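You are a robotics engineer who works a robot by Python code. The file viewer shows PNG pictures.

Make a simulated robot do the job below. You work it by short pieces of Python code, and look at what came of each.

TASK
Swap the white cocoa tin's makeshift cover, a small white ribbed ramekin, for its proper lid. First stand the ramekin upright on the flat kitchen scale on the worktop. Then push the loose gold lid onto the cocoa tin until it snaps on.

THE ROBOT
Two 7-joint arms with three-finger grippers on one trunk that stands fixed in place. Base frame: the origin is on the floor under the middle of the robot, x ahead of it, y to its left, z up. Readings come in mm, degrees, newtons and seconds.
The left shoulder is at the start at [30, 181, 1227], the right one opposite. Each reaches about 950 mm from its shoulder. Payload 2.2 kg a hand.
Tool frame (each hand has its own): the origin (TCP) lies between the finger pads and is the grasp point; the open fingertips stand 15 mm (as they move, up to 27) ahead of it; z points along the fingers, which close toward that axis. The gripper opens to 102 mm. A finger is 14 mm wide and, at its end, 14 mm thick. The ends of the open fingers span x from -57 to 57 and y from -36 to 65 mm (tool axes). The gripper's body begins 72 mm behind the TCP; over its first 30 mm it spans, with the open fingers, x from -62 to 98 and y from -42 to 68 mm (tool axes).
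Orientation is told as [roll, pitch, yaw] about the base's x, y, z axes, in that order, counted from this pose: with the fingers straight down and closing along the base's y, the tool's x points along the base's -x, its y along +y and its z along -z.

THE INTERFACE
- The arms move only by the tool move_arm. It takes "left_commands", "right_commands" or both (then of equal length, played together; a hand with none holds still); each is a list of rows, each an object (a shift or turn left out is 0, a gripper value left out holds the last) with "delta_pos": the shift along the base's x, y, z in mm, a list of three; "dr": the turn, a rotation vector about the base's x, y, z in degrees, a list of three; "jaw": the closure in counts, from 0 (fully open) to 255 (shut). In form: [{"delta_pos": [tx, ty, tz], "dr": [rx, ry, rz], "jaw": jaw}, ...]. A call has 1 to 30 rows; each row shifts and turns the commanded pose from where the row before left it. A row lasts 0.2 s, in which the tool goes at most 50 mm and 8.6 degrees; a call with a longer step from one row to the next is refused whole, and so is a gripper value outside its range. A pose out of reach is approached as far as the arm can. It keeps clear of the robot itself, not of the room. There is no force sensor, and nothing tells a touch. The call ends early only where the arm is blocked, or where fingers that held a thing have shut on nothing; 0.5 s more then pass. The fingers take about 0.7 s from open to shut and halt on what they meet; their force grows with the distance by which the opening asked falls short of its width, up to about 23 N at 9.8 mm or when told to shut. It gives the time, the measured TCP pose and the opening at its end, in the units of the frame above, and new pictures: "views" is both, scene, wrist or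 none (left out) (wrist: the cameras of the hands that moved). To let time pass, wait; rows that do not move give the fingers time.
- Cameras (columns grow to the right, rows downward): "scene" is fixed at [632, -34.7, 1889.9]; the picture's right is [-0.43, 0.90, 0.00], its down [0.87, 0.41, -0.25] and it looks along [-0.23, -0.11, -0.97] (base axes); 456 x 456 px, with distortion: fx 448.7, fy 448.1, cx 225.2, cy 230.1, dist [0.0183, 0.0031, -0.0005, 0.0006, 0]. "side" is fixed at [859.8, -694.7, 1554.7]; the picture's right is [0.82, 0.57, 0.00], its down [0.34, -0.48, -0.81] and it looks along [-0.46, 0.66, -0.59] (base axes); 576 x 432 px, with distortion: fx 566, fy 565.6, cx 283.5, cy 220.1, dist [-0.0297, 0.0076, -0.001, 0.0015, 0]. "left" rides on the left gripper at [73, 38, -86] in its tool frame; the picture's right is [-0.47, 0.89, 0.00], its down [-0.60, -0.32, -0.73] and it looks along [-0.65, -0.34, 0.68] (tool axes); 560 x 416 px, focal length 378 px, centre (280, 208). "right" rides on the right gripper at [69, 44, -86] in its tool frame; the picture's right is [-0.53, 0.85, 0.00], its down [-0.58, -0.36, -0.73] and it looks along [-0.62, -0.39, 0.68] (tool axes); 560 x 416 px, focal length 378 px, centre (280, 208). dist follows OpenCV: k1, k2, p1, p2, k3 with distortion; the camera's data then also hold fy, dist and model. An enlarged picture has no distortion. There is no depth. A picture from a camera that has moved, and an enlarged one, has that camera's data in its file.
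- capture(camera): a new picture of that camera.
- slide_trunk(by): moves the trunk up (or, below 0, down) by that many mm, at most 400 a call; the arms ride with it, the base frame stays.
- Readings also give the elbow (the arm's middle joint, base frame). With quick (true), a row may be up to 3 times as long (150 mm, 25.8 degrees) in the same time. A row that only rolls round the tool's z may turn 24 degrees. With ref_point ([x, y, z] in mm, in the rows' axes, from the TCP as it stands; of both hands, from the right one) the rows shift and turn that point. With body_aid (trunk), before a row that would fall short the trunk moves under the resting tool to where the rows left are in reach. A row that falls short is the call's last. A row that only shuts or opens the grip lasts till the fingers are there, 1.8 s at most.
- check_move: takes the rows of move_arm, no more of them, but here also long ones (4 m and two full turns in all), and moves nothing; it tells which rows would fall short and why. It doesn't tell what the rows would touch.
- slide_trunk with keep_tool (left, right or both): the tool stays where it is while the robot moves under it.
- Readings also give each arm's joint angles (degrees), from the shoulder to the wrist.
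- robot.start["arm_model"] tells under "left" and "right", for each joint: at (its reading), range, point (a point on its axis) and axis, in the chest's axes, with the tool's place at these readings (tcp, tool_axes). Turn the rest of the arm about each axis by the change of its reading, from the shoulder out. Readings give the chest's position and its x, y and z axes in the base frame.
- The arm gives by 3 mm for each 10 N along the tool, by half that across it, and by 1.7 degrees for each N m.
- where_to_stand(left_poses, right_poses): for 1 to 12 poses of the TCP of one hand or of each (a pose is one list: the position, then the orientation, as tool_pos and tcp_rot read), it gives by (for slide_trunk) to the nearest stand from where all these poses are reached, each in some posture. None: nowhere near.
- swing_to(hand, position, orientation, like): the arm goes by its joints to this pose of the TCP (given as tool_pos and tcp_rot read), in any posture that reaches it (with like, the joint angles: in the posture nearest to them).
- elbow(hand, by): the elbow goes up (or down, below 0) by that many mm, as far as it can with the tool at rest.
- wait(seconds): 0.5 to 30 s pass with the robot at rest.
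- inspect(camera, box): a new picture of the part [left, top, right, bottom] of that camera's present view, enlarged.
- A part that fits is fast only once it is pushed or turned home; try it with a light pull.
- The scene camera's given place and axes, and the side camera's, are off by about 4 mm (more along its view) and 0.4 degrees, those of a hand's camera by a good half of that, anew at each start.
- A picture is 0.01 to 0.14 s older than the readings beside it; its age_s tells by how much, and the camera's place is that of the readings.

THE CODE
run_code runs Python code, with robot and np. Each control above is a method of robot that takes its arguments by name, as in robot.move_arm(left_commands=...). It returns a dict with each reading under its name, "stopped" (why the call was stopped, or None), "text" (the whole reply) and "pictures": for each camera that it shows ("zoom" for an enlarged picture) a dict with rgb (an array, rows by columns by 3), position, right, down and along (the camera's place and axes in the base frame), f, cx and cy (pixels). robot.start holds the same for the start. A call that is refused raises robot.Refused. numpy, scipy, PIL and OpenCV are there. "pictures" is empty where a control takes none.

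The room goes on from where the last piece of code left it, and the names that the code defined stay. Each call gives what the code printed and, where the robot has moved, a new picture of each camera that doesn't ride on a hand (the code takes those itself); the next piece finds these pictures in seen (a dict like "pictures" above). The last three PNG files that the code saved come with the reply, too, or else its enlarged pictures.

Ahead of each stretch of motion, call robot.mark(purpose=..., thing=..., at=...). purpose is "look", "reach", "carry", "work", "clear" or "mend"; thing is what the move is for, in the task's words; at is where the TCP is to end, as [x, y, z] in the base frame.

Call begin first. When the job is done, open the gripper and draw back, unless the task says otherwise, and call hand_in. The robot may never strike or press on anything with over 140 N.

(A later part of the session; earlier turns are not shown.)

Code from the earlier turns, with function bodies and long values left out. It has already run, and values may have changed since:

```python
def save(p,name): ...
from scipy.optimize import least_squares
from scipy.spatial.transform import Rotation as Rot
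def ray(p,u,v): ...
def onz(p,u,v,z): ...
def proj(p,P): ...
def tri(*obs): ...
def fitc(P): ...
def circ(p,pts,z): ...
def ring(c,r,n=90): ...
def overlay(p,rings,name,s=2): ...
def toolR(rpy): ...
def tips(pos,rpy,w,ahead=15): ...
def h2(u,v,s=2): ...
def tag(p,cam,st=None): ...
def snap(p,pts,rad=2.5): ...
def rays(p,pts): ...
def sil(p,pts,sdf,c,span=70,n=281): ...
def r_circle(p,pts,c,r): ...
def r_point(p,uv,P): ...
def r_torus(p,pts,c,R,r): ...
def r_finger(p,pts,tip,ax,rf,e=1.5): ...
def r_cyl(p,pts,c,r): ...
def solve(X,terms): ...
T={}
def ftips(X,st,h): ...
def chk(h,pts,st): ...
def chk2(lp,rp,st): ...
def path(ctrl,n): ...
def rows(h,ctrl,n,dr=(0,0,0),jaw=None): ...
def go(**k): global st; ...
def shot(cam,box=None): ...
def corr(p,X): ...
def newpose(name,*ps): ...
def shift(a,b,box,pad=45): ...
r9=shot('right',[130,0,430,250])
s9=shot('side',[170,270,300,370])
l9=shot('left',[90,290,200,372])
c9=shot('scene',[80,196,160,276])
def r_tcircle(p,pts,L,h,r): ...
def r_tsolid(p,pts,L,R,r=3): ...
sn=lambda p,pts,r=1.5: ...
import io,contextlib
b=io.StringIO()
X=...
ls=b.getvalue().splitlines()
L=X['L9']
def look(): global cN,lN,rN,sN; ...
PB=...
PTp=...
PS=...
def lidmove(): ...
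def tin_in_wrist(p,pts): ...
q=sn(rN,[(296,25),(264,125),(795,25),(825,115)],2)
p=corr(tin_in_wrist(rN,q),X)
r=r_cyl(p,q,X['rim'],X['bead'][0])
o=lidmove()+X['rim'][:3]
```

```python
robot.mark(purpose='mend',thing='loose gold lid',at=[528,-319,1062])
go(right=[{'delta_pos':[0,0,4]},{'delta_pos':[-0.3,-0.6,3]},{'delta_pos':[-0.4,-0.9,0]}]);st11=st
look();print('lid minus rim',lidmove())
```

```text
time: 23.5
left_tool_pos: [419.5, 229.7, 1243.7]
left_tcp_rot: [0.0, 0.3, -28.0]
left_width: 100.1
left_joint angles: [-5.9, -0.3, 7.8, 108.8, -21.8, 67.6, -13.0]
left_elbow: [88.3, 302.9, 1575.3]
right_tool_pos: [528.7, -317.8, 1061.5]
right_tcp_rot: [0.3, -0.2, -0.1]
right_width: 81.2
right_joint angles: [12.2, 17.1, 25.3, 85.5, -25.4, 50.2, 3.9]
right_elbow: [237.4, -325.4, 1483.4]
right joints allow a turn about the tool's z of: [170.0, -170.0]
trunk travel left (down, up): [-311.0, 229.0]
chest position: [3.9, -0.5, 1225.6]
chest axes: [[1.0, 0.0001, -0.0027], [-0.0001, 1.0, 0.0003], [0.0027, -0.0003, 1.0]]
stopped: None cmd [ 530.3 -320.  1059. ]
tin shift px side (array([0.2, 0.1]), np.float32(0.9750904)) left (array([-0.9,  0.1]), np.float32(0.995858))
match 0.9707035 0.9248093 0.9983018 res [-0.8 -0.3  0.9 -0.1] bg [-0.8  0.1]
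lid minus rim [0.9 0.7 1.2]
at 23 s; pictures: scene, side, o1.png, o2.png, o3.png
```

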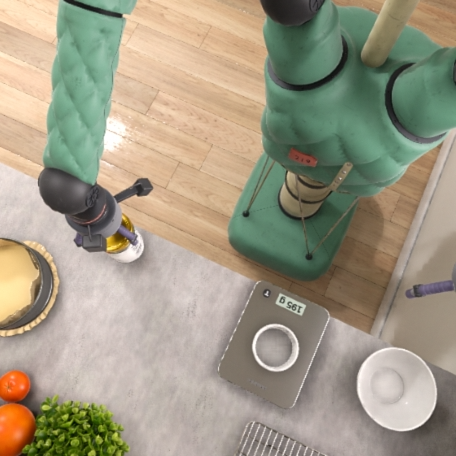

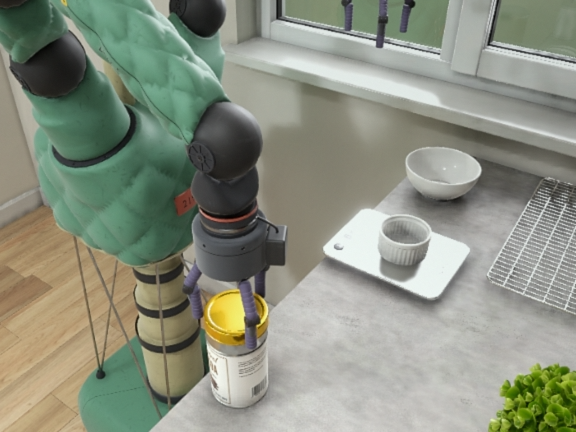

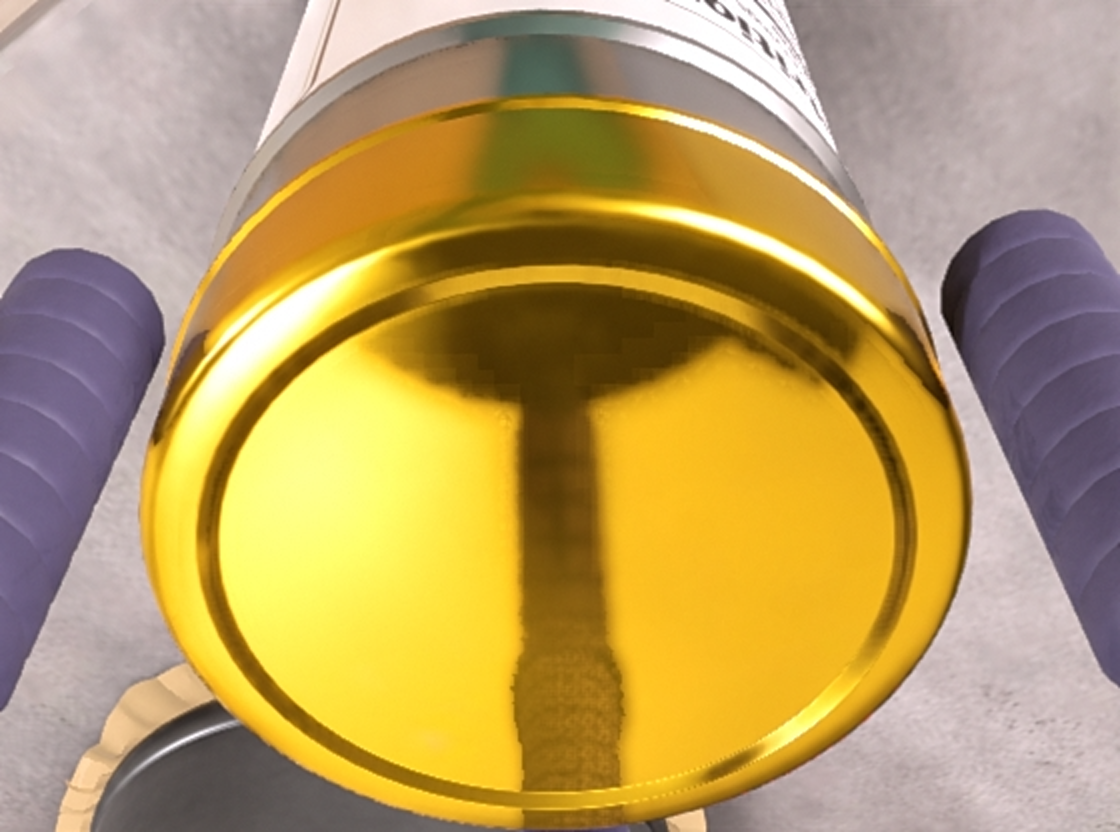

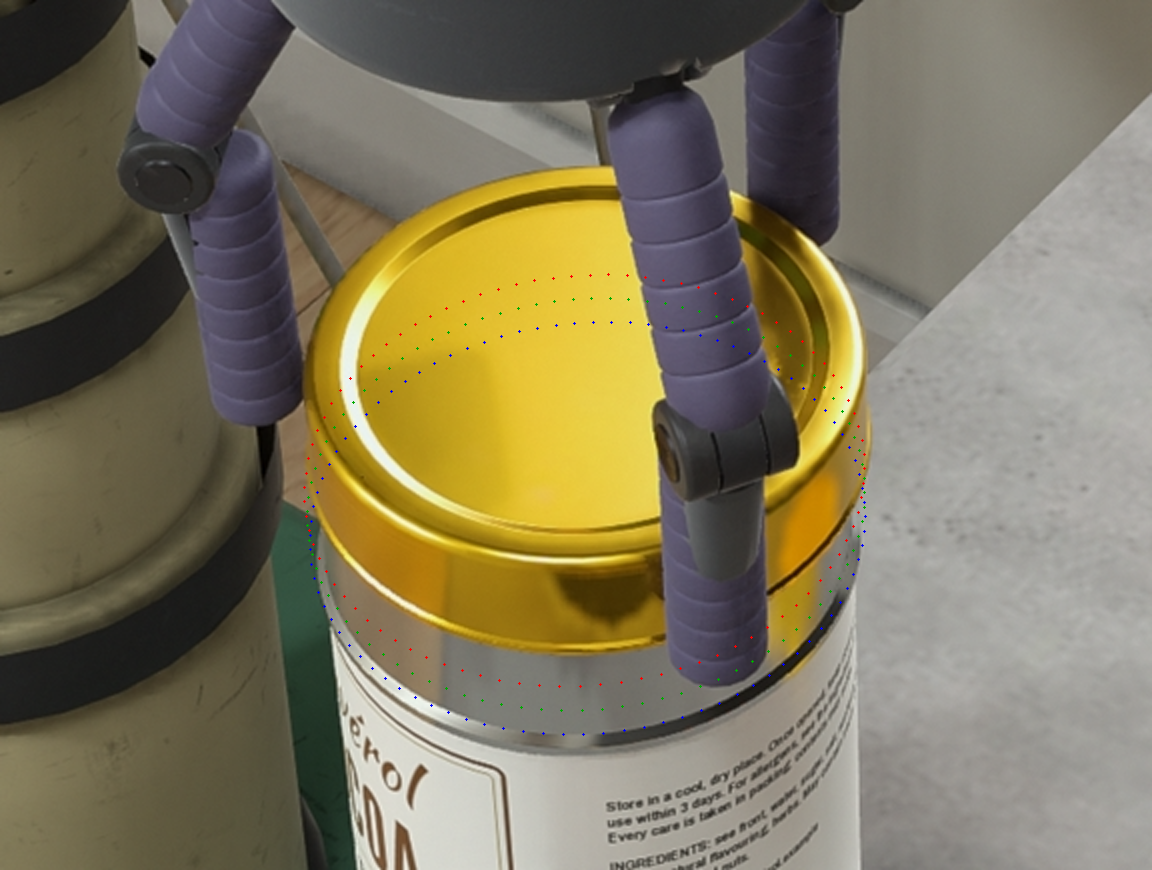

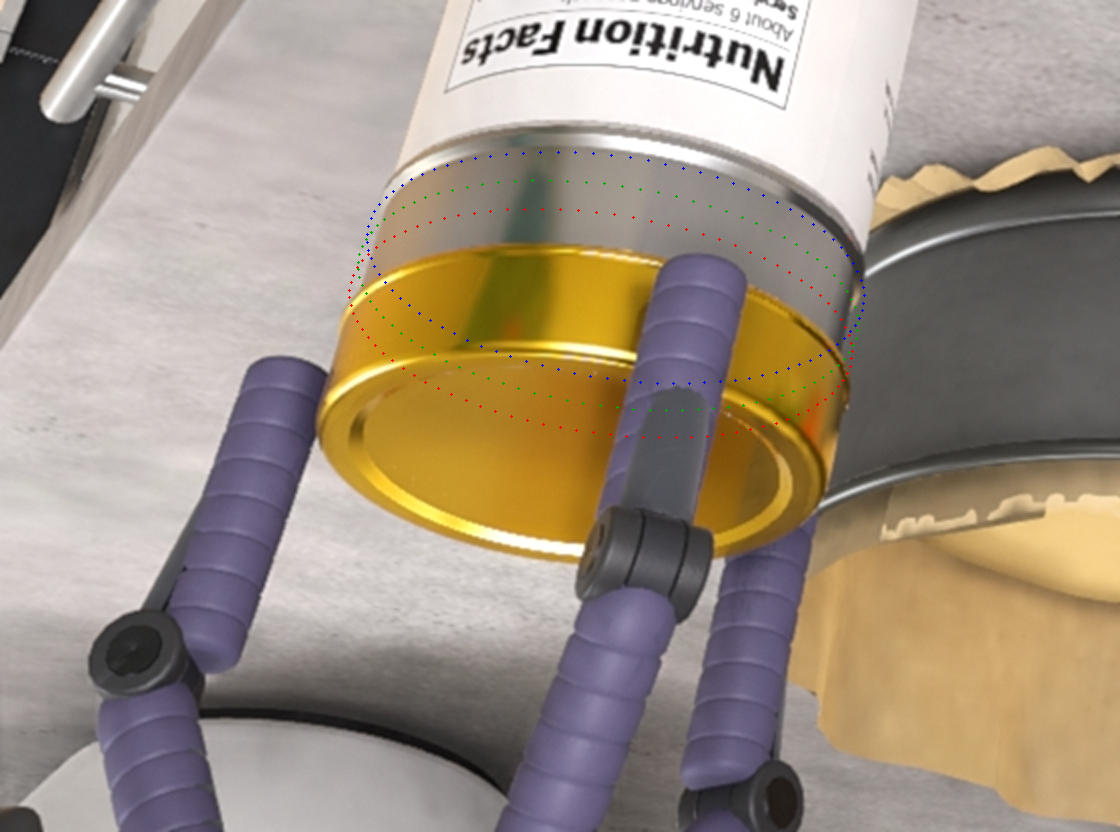

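```python
PC_b=[(300,625),(350,627),(400,621),(450,601),(500,570),(535,537),(597,370),(582,305),(555,255)]
PC_t=[(480,222),(510,262),(532,315),(470,503),(420,543),(370,562),(310,566)]
def fitlid(ref=False):
    ps=dict(s=s9,l=l9,c=c9) if ref else dict(s=sN,l=lN,c=cN)
    ds=shift(s9,ps['s'],(150,90,300,270),85)[0];dl=shift(l9,ps['l'],(160,175,290,290),110)[0];dc=shift(c9,ps['c'],(150,240,255,305),60)[0]
    bg=shift(l9,ps['l'],(225,10,410,55),12)[0]
    d=dict(s=ds,l=dl,c=dc);cam=dict(s=corr(s9,X),l=corr(l9,X),c=corr(c9,X));off=dict(s=0,c=0,l=bg)
    g=lambda k,pts:snap(ps[k],np.array([h2(*x) for x in pts])+d[k],1.5)-off[k]
    B={k:g(k,v) for k,v in(('s',PB['s']),('l',PB['l']),('c',PC_b))};Tt={k:g(k,v) for k,v in(('s',PTp['s']),('c',PC_t))};Ss={k:g(k,PS[k]) for k in 'sl'}
    f=lambda L:np.concatenate([r_tcircle(cam[k],q,L,0,X['lidb'][1]) for k,q in B.items()]+[r_tcircle(cam[k],q,L,17.73,X['lid'][3]) for k,q in Tt.items()]+[r_tsolid(cam[k],q,L,X['lo'][0]) for k,q in Ss.items()])
    s=least_squares(f,X['L9'],jac=lambda x:np.array([(f(x+.01*e)-f(x))/.01 for e in np.eye(5)]).T,loss='soft_l1',f_scale=.3)
    print('lid-rim',np.round(s.x[:3]-X['rim'][:3],2).tolist(),'tilt',np.round(s.x[3:],2).tolist(),'rms',round(s.fun.std(),2));return s.x
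fitlid(True);L=fitlid()
overlay(corr(cN,X),[ring(X['rim'][:3],X['lidb'][1]),ring(L[:3],X['lidb'][1])],'o1.png')
```

```text
lid-rim [-0.5, -1.26, 7.85] tilt [0.17, 0.32] rms 0.38
lid-rim [0.96, 0.78, 1.21] tilt [0.0, 0.19] rms 0.39
at 23 s; pictures: o1.png
```

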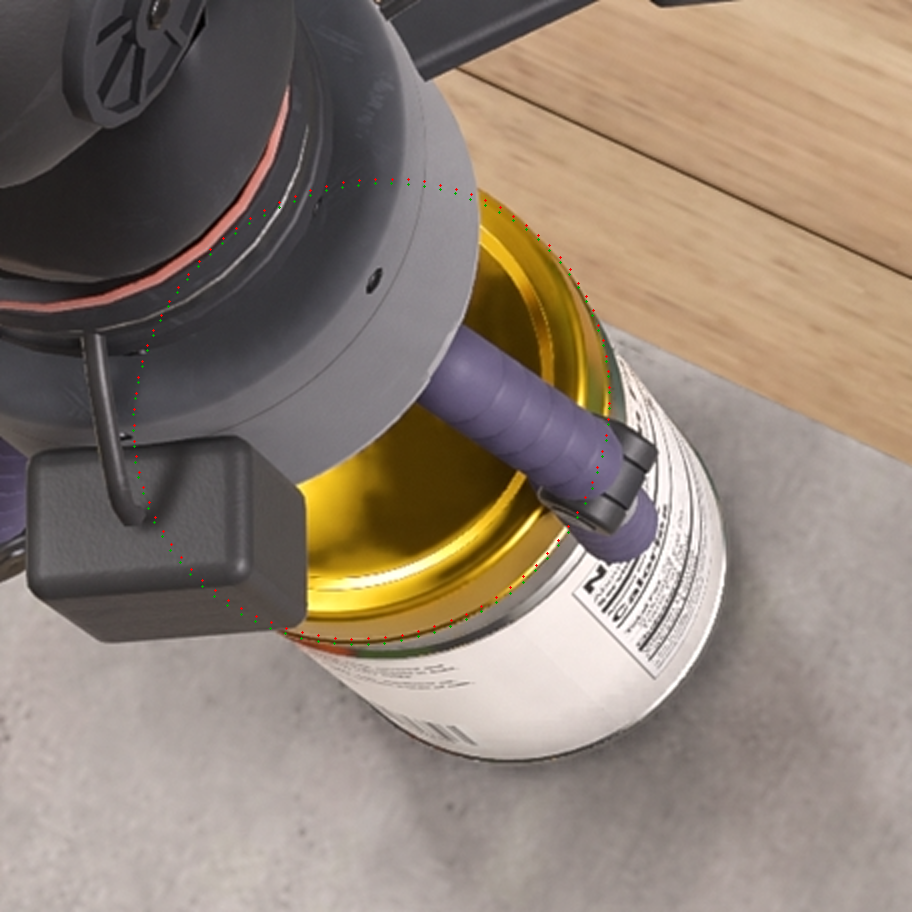

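```python
look();L=fitlid();e=L[:2]-X['rim'][:2]-[0,0.12]
go(right=[{'delta_pos':[-e[0],-e[1],0]}]);st12=st
look();L=fitlid()
```

```text
tin shift px side (array([0.2, 0.1]), np.float32(0.97512037)) left (array([-0.9,  0.1]), np.float32(0.99314106))
lid-rim [0.96, 0.78, 1.21] tilt [-0.0, 0.18] rms 0.39
time: 24.2
left_tool_pos: [419.3, 229.7, 1243.7]
left_tcp_rot: [0.0, 0.3, -28.0]
left_width: 100.1
left_joint angles: [-5.9, -0.4, 7.8, 108.8, -21.8, 67.6, -13.0]
left_elbow: [89.0, 302.0, 1577.3]
right_tool_pos: [526.8, -320.0, 1062.2]
right_tcp_rot: [0.2, -0.2, -0.1]
right_width: 81.2
right_joint angles: [12.4, 16.8, 25.3, 85.7, -25.4, 50.2, 3.8]
right_elbow: [232.3, -324.8, 1487.1]
right joints allow a turn about the tool's z of: [170.0, -170.0]
trunk travel left (down, up): [-311.0, 229.0]
chest position: [3.8, -0.5, 1225.6]
chest axes: [[1.0, 0.0, -0.0027], [0.0, 1.0, 0.0003], [0.0027, -0.0003, 1.0]]
stopped: None cmd [ 529.3 -320.7 1059. ]
tin shift px side (array([0.2, 0.1]), np.float32(0.9750296)) left (array([0.2, 0. ]), np.float32(0.9882187))
lid-rim [-0.85, -0.56, 1.88] tilt [-0.14, 0.47] rms 0.3
at 24 s; pictures: scene, side, o1.png, o2.png, o3.png
```

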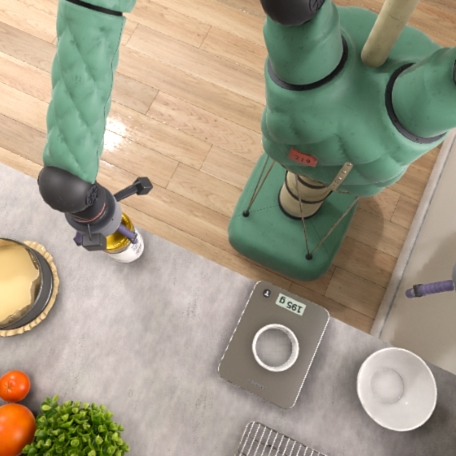

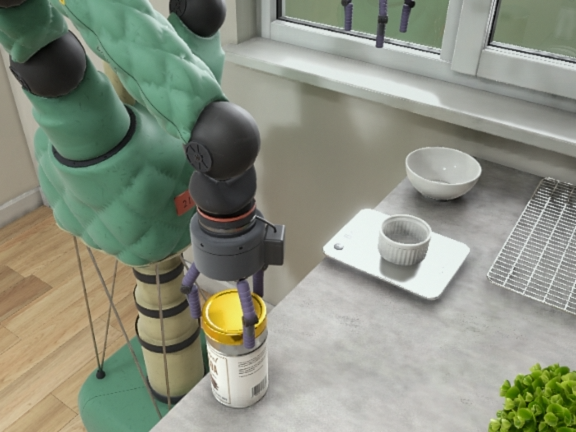

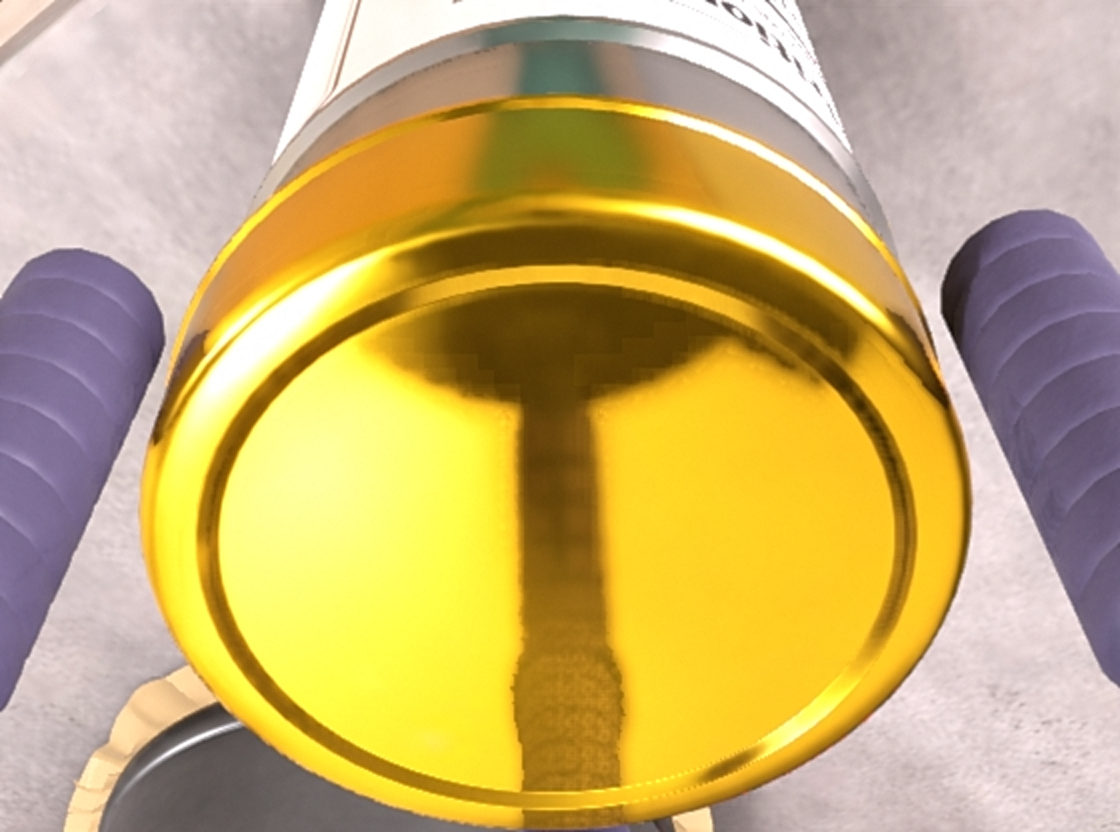

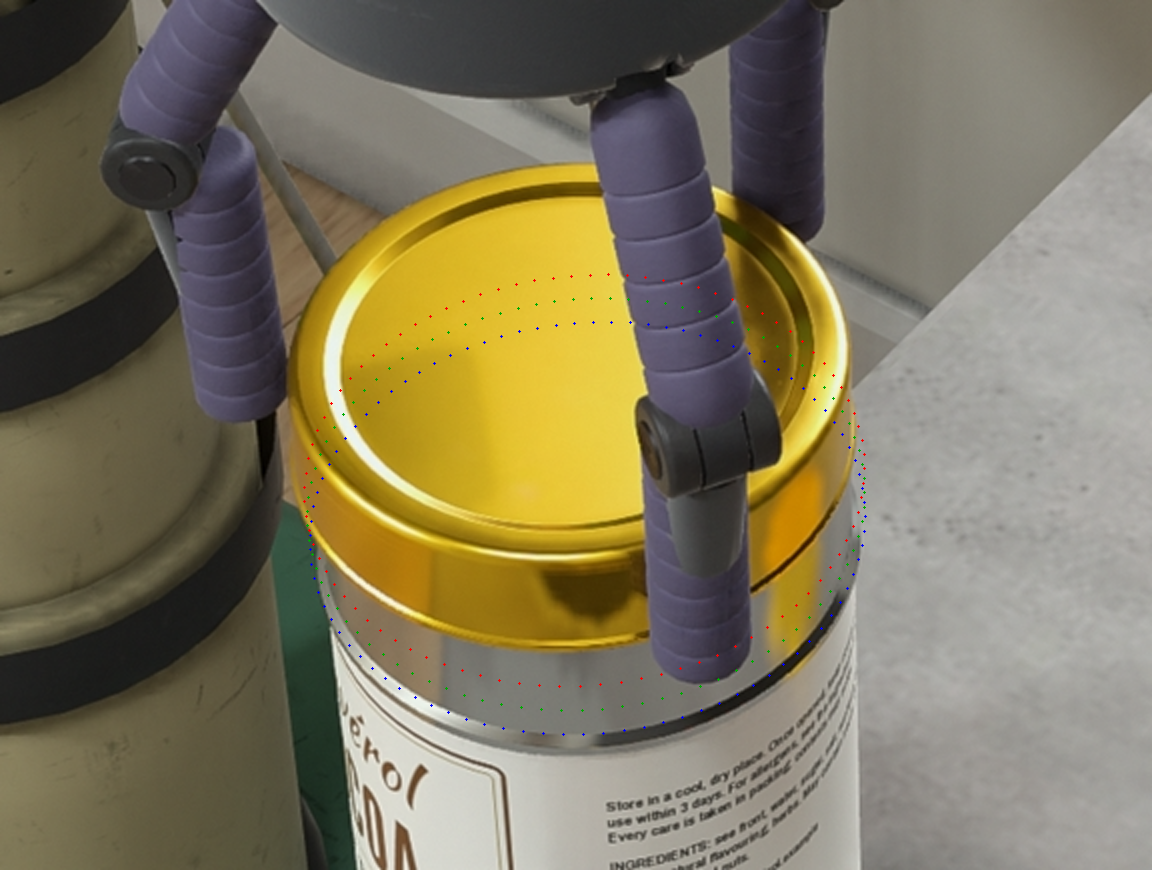

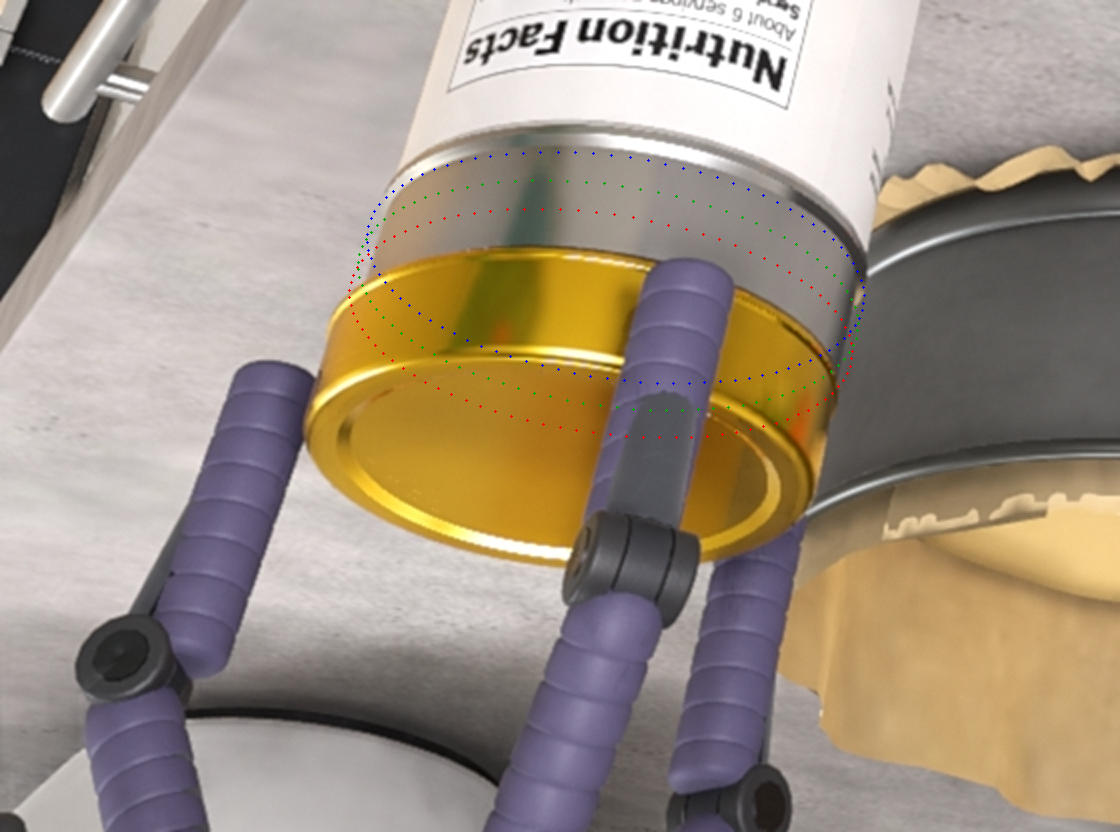

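```python
robot.mark(purpose='work',thing='loose gold lid',at=[528,-319,1045])
go(right=[{'delta_pos':[0.5,0.3,-0.5]},{'delta_pos':[0,0,-0.8]},{'delta_pos':[0,0,-1.2]},{'delta_pos':[0,0,-1.5]},{'delta_pos':[0,0,-1.5]}]);st13=st
look();L=fitlid()
```

```text
time: 25.4
left_tool_pos: [419.7, 229.6, 1243.6]
left_tcp_rot: [0.0, 0.4, -28.1]
left_width: 100.1
left_joint angles: [-5.9, -0.3, 7.8, 108.8, -21.8, 67.6, -13.0]
left_elbow: [89.8, 302.9, 1574.3]
right_tool_pos: [527.6, -320.3, 1057.5]
right_tcp_rot: [0.2, -0.2, -0.1]
right_width: 81.2
right_joint angles: [12.4, 17.4, 25.6, 85.5, -25.7, 49.6, 4.1]
right_elbow: [234.4, -321.8, 1483.0]
right joints allow a turn about the tool's z of: [170.0, -170.0]
trunk travel left (down, up): [-311.0, 229.0]
chest position: [4.0, -0.6, 1225.6]
chest axes: [[1.0, 0.0, -0.0029], [0.0, 1.0, 0.0003], [0.0029, -0.0003, 1.0]]
stopped: None cmd [ 529.8 -320.4 1053.5]
tin shift px side (array([-0., -0.]), np.float32(0.9970602)) left (array([-1.5,  0.3]), np.float32(0.9566055))
lid-rim [0.06, 0.32, -3.7] tilt [0.35, 0.21] rms 0.47
at 25 s; pictures: scene, side, o1.png, o2.png, o3.png
```

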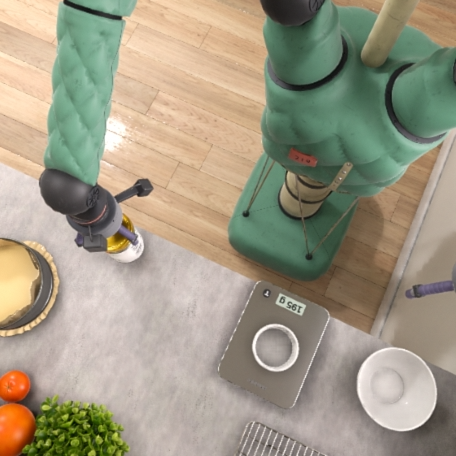

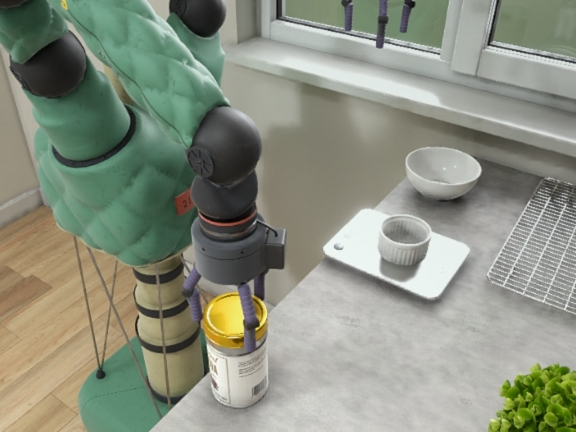

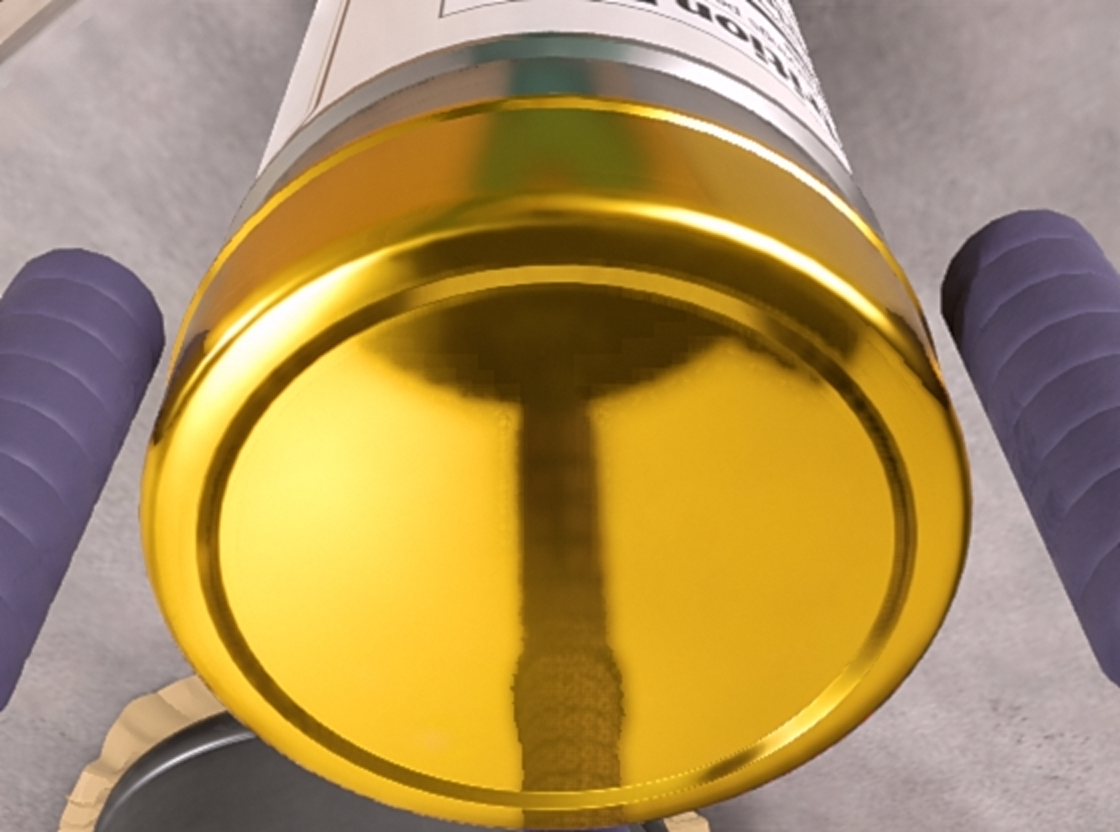

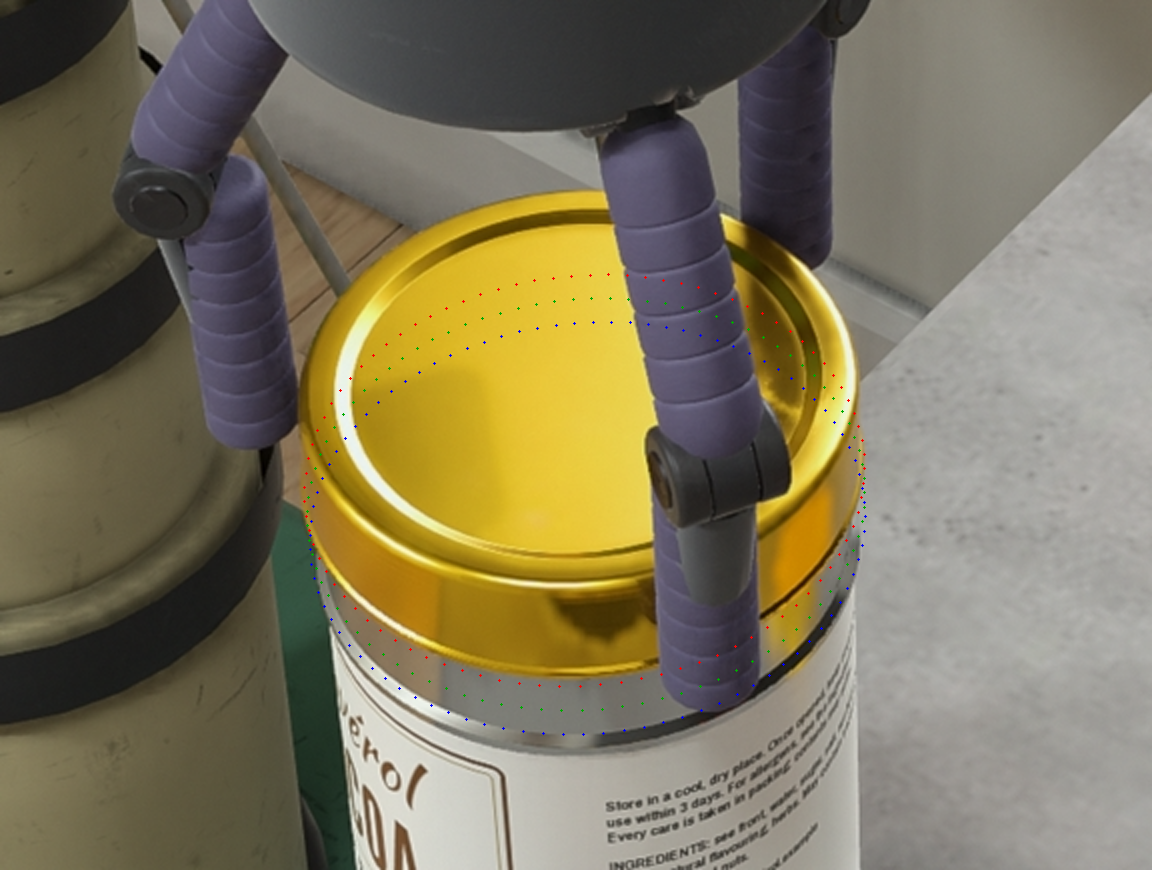

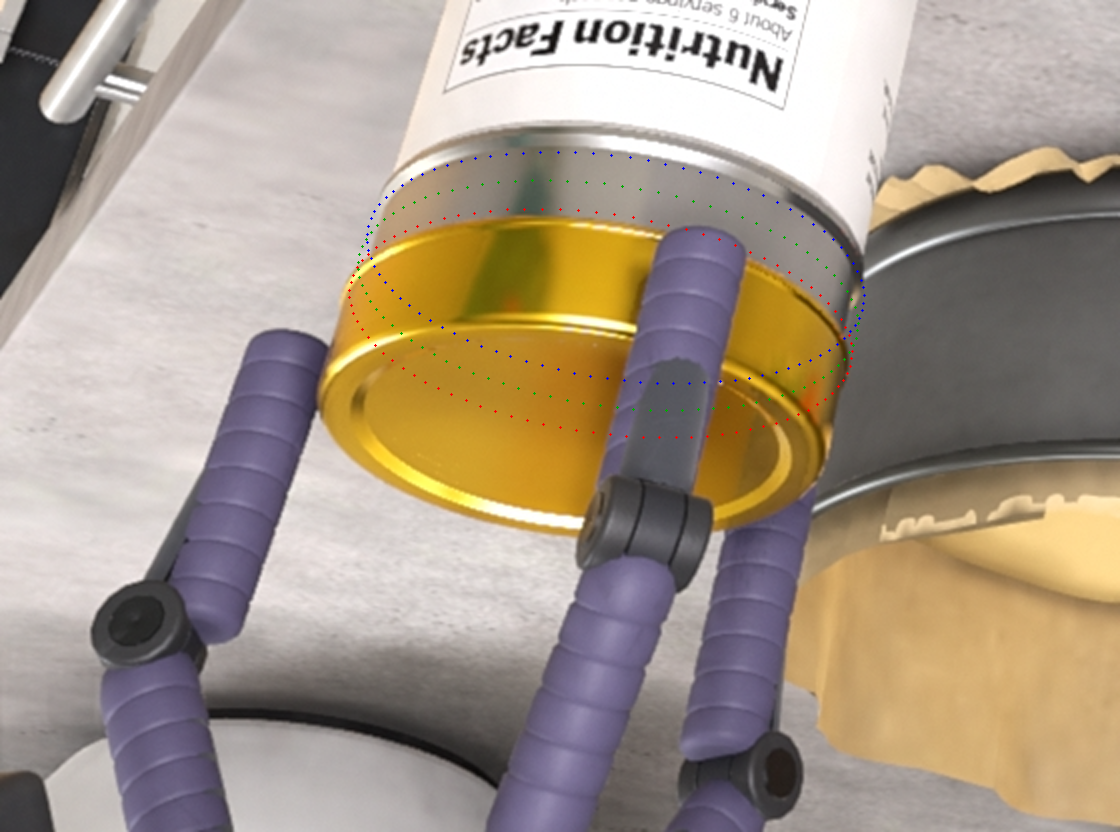

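```python
go(right=[{'delta_pos':[0,0,-d]} for d in(2,3.5,4,4,3.5,3)]);st14=st
look()
try: L=fitlid()
except Exception as e: print(e)
```

```text
time: 27.1
left_tool_pos: [417.4, 230.8, 1244.2]
left_tcp_rot: [0.1, 0.3, -28.0]
left_width: 100.1
left_joint angles: [-5.8, -0.1, 7.8, 108.6, -21.8, 67.5, -13.1]
left_elbow: [91.1, 300.4, 1573.8]
right_tool_pos: [528.6, -319.6, 1042.8]
right_tcp_rot: [0.2, -0.4, 0.0]
right_width: 81.7
right_joint angles: [13.0, 18.6, 26.2, 85.0, -26.2, 48.1, 4.2]
right_elbow: [242.1, -326.1, 1480.4]
right joints allow a turn about the tool's z of: [170.0, -170.0]
trunk travel left (down, up): [-311.0, 229.0]
chest position: [2.0, 0.5, 1226.3]
chest axes: [[1.0, -0.0001, -0.0012], [0.0001, 1.0, -0.0005], [0.0012, 0.0005, 1.0]]
stopped: None cmd [ 529.8 -320.4 1033.5]
tin shift px side (array([0.2, 0.9]), np.float32(0.9122887)) left (array([2.4, 1. ]), np.float32(0.9692515))
lid-rim [0.3, 0.58, -14.95] tilt [0.63, 0.24] rms 0.46
at 27 s; pictures: scene, side, o1.png, o2.png, o3.png
```

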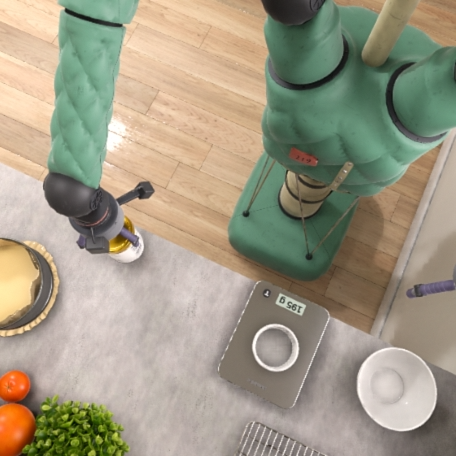

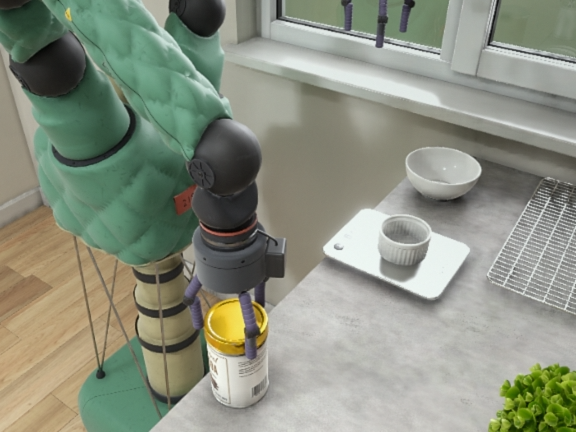

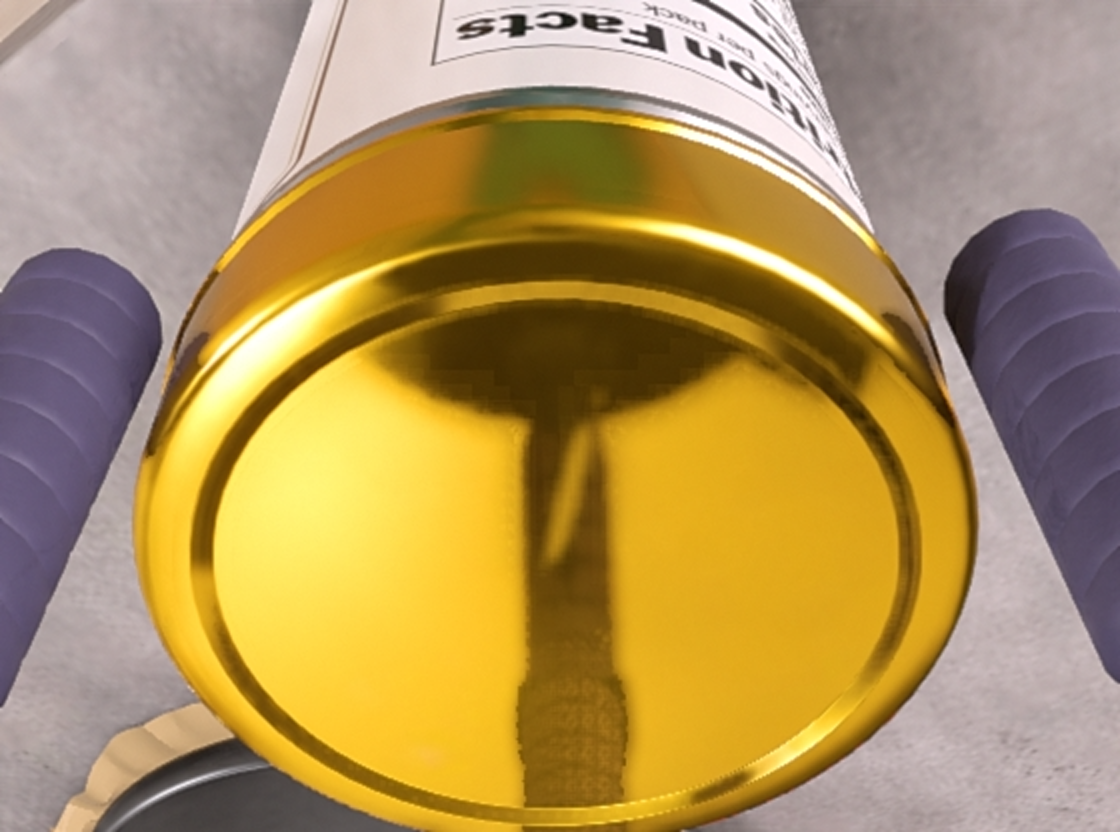

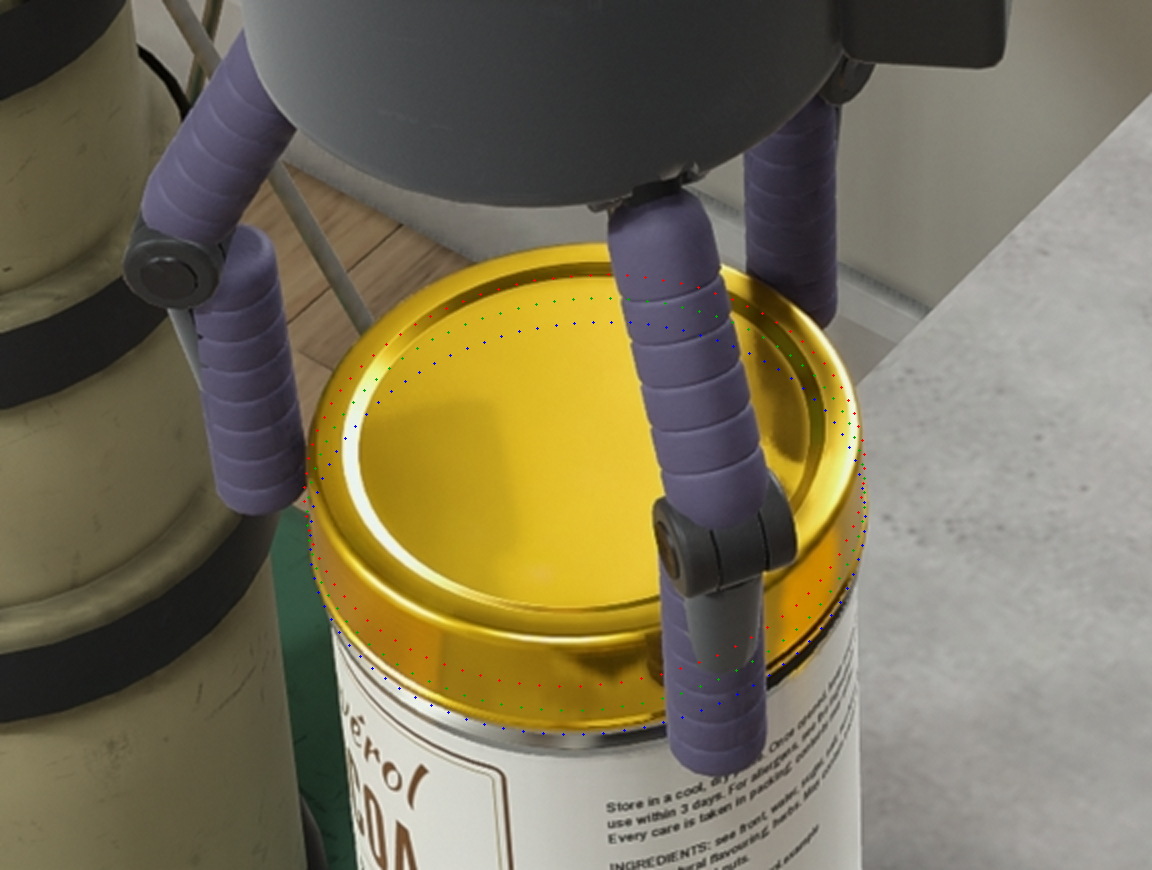

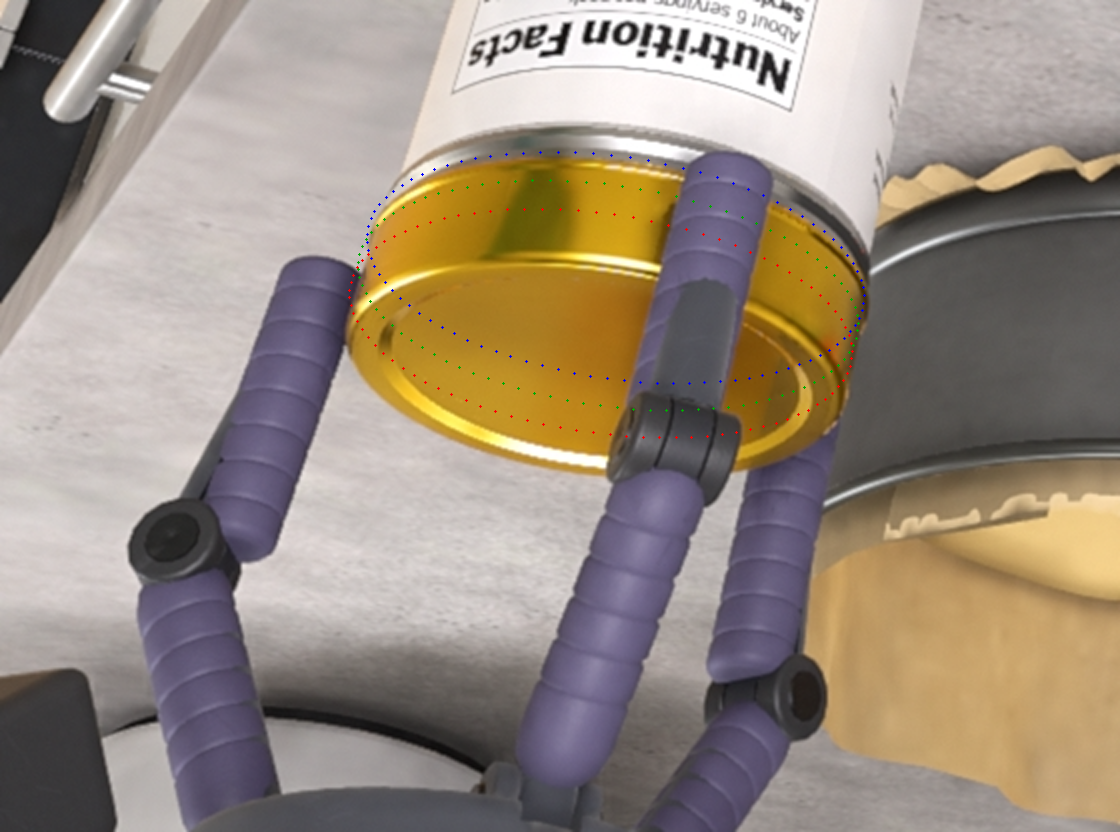

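```python
s14,l14,c14=sN,lN,cN
robot.mark(purpose='reach',thing='loose gold lid',at=[529,-319,1070])
go(right=[{'delta_pos':[0,0,4],'jaw':15},{'delta_pos':[0,0,1.5]},{'jaw':15}])
assert st['right_width']>88
go(right=[{'delta_pos':[0.3,0,7]},{'delta_pos':[0.5,0,12]},{'delta_pos':[0.4,0,9]},{'delta_pos':[0,0,3]},{'jaw':175}]);st15=st
look()
print('lid shift px',shift(s14,sN,(160,290,320,362),20))
```

```text
time: 28.1
left_tool_pos: [418.4, 229.8, 1244.0]
left_tcp_rot: [0.1, 0.3, -28.0]
left_width: 100.1
left_joint angles: [-5.9, -0.4, 7.8, 108.8, -21.8, 67.6, -13.0]
left_elbow: [87.6, 304.7, 1572.8]
right_tool_pos: [528.9, -319.3, 1039.7]
right_tcp_rot: [0.1, -0.3, -0.1]
right_width: 93.4
right_joint angles: [13.1, 18.5, 26.4, 85.2, -26.4, 47.8, 4.4]
right_elbow: [242.3, -323.7, 1477.3]
right joints allow a turn about the tool's z of: [170.0, -170.0]
trunk travel left (down, up): [-311.0, 229.0]
chest position: [2.9, -1.0, 1225.6]
chest axes: [[1.0, 0.0, -0.0024], [0.0, 1.0, 0.0002], [0.0024, -0.0002, 1.0]]
stopped: None cmd [ 529.8 -320.4 1039. ]
time: 30.1
left_tool_pos: [418.8, 229.7, 1243.7]
left_tcp_rot: [0.1, 0.3, -28.0]
left_width: 100.1
left_joint angles: [-5.9, -0.4, 7.8, 108.8, -21.8, 67.6, -13.0]
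left_elbow: [87.6, 304.7, 1572.8]
right_tool_pos: [528.4, -319.0, 1072.8]
right_tcp_rot: [0.1, -0.2, 0.0]
right_width: 30.2
right_joint angles: [11.8, 16.5, 24.8, 85.4, -25.0, 51.6, 3.6]
right_elbow: [232.6, -319.2, 1491.1]
right joints allow a turn about the tool's z of: [170.0, -170.0]
trunk travel left (down, up): [-311.0, 229.0]
chest position: [3.1, -1.0, 1225.6]
chest axes: [[1.0, 0.0, -0.0027], [0.0, 1.0, 0.0002], [0.0027, -0.0002, 1.0]]
stopped: None cmd [ 531.  -320.4 1070. ]
tin shift px side (array([0.3, 0.9]), np.float32(0.93200016)) left (array([2.1, 0.2]), np.float32(0.9832169))
lid shift px (array([0.5, 0.1]), np.float32(0.90104437))
at 30 s; pictures: scene, side, o1.png, o2.png, o3.png
```

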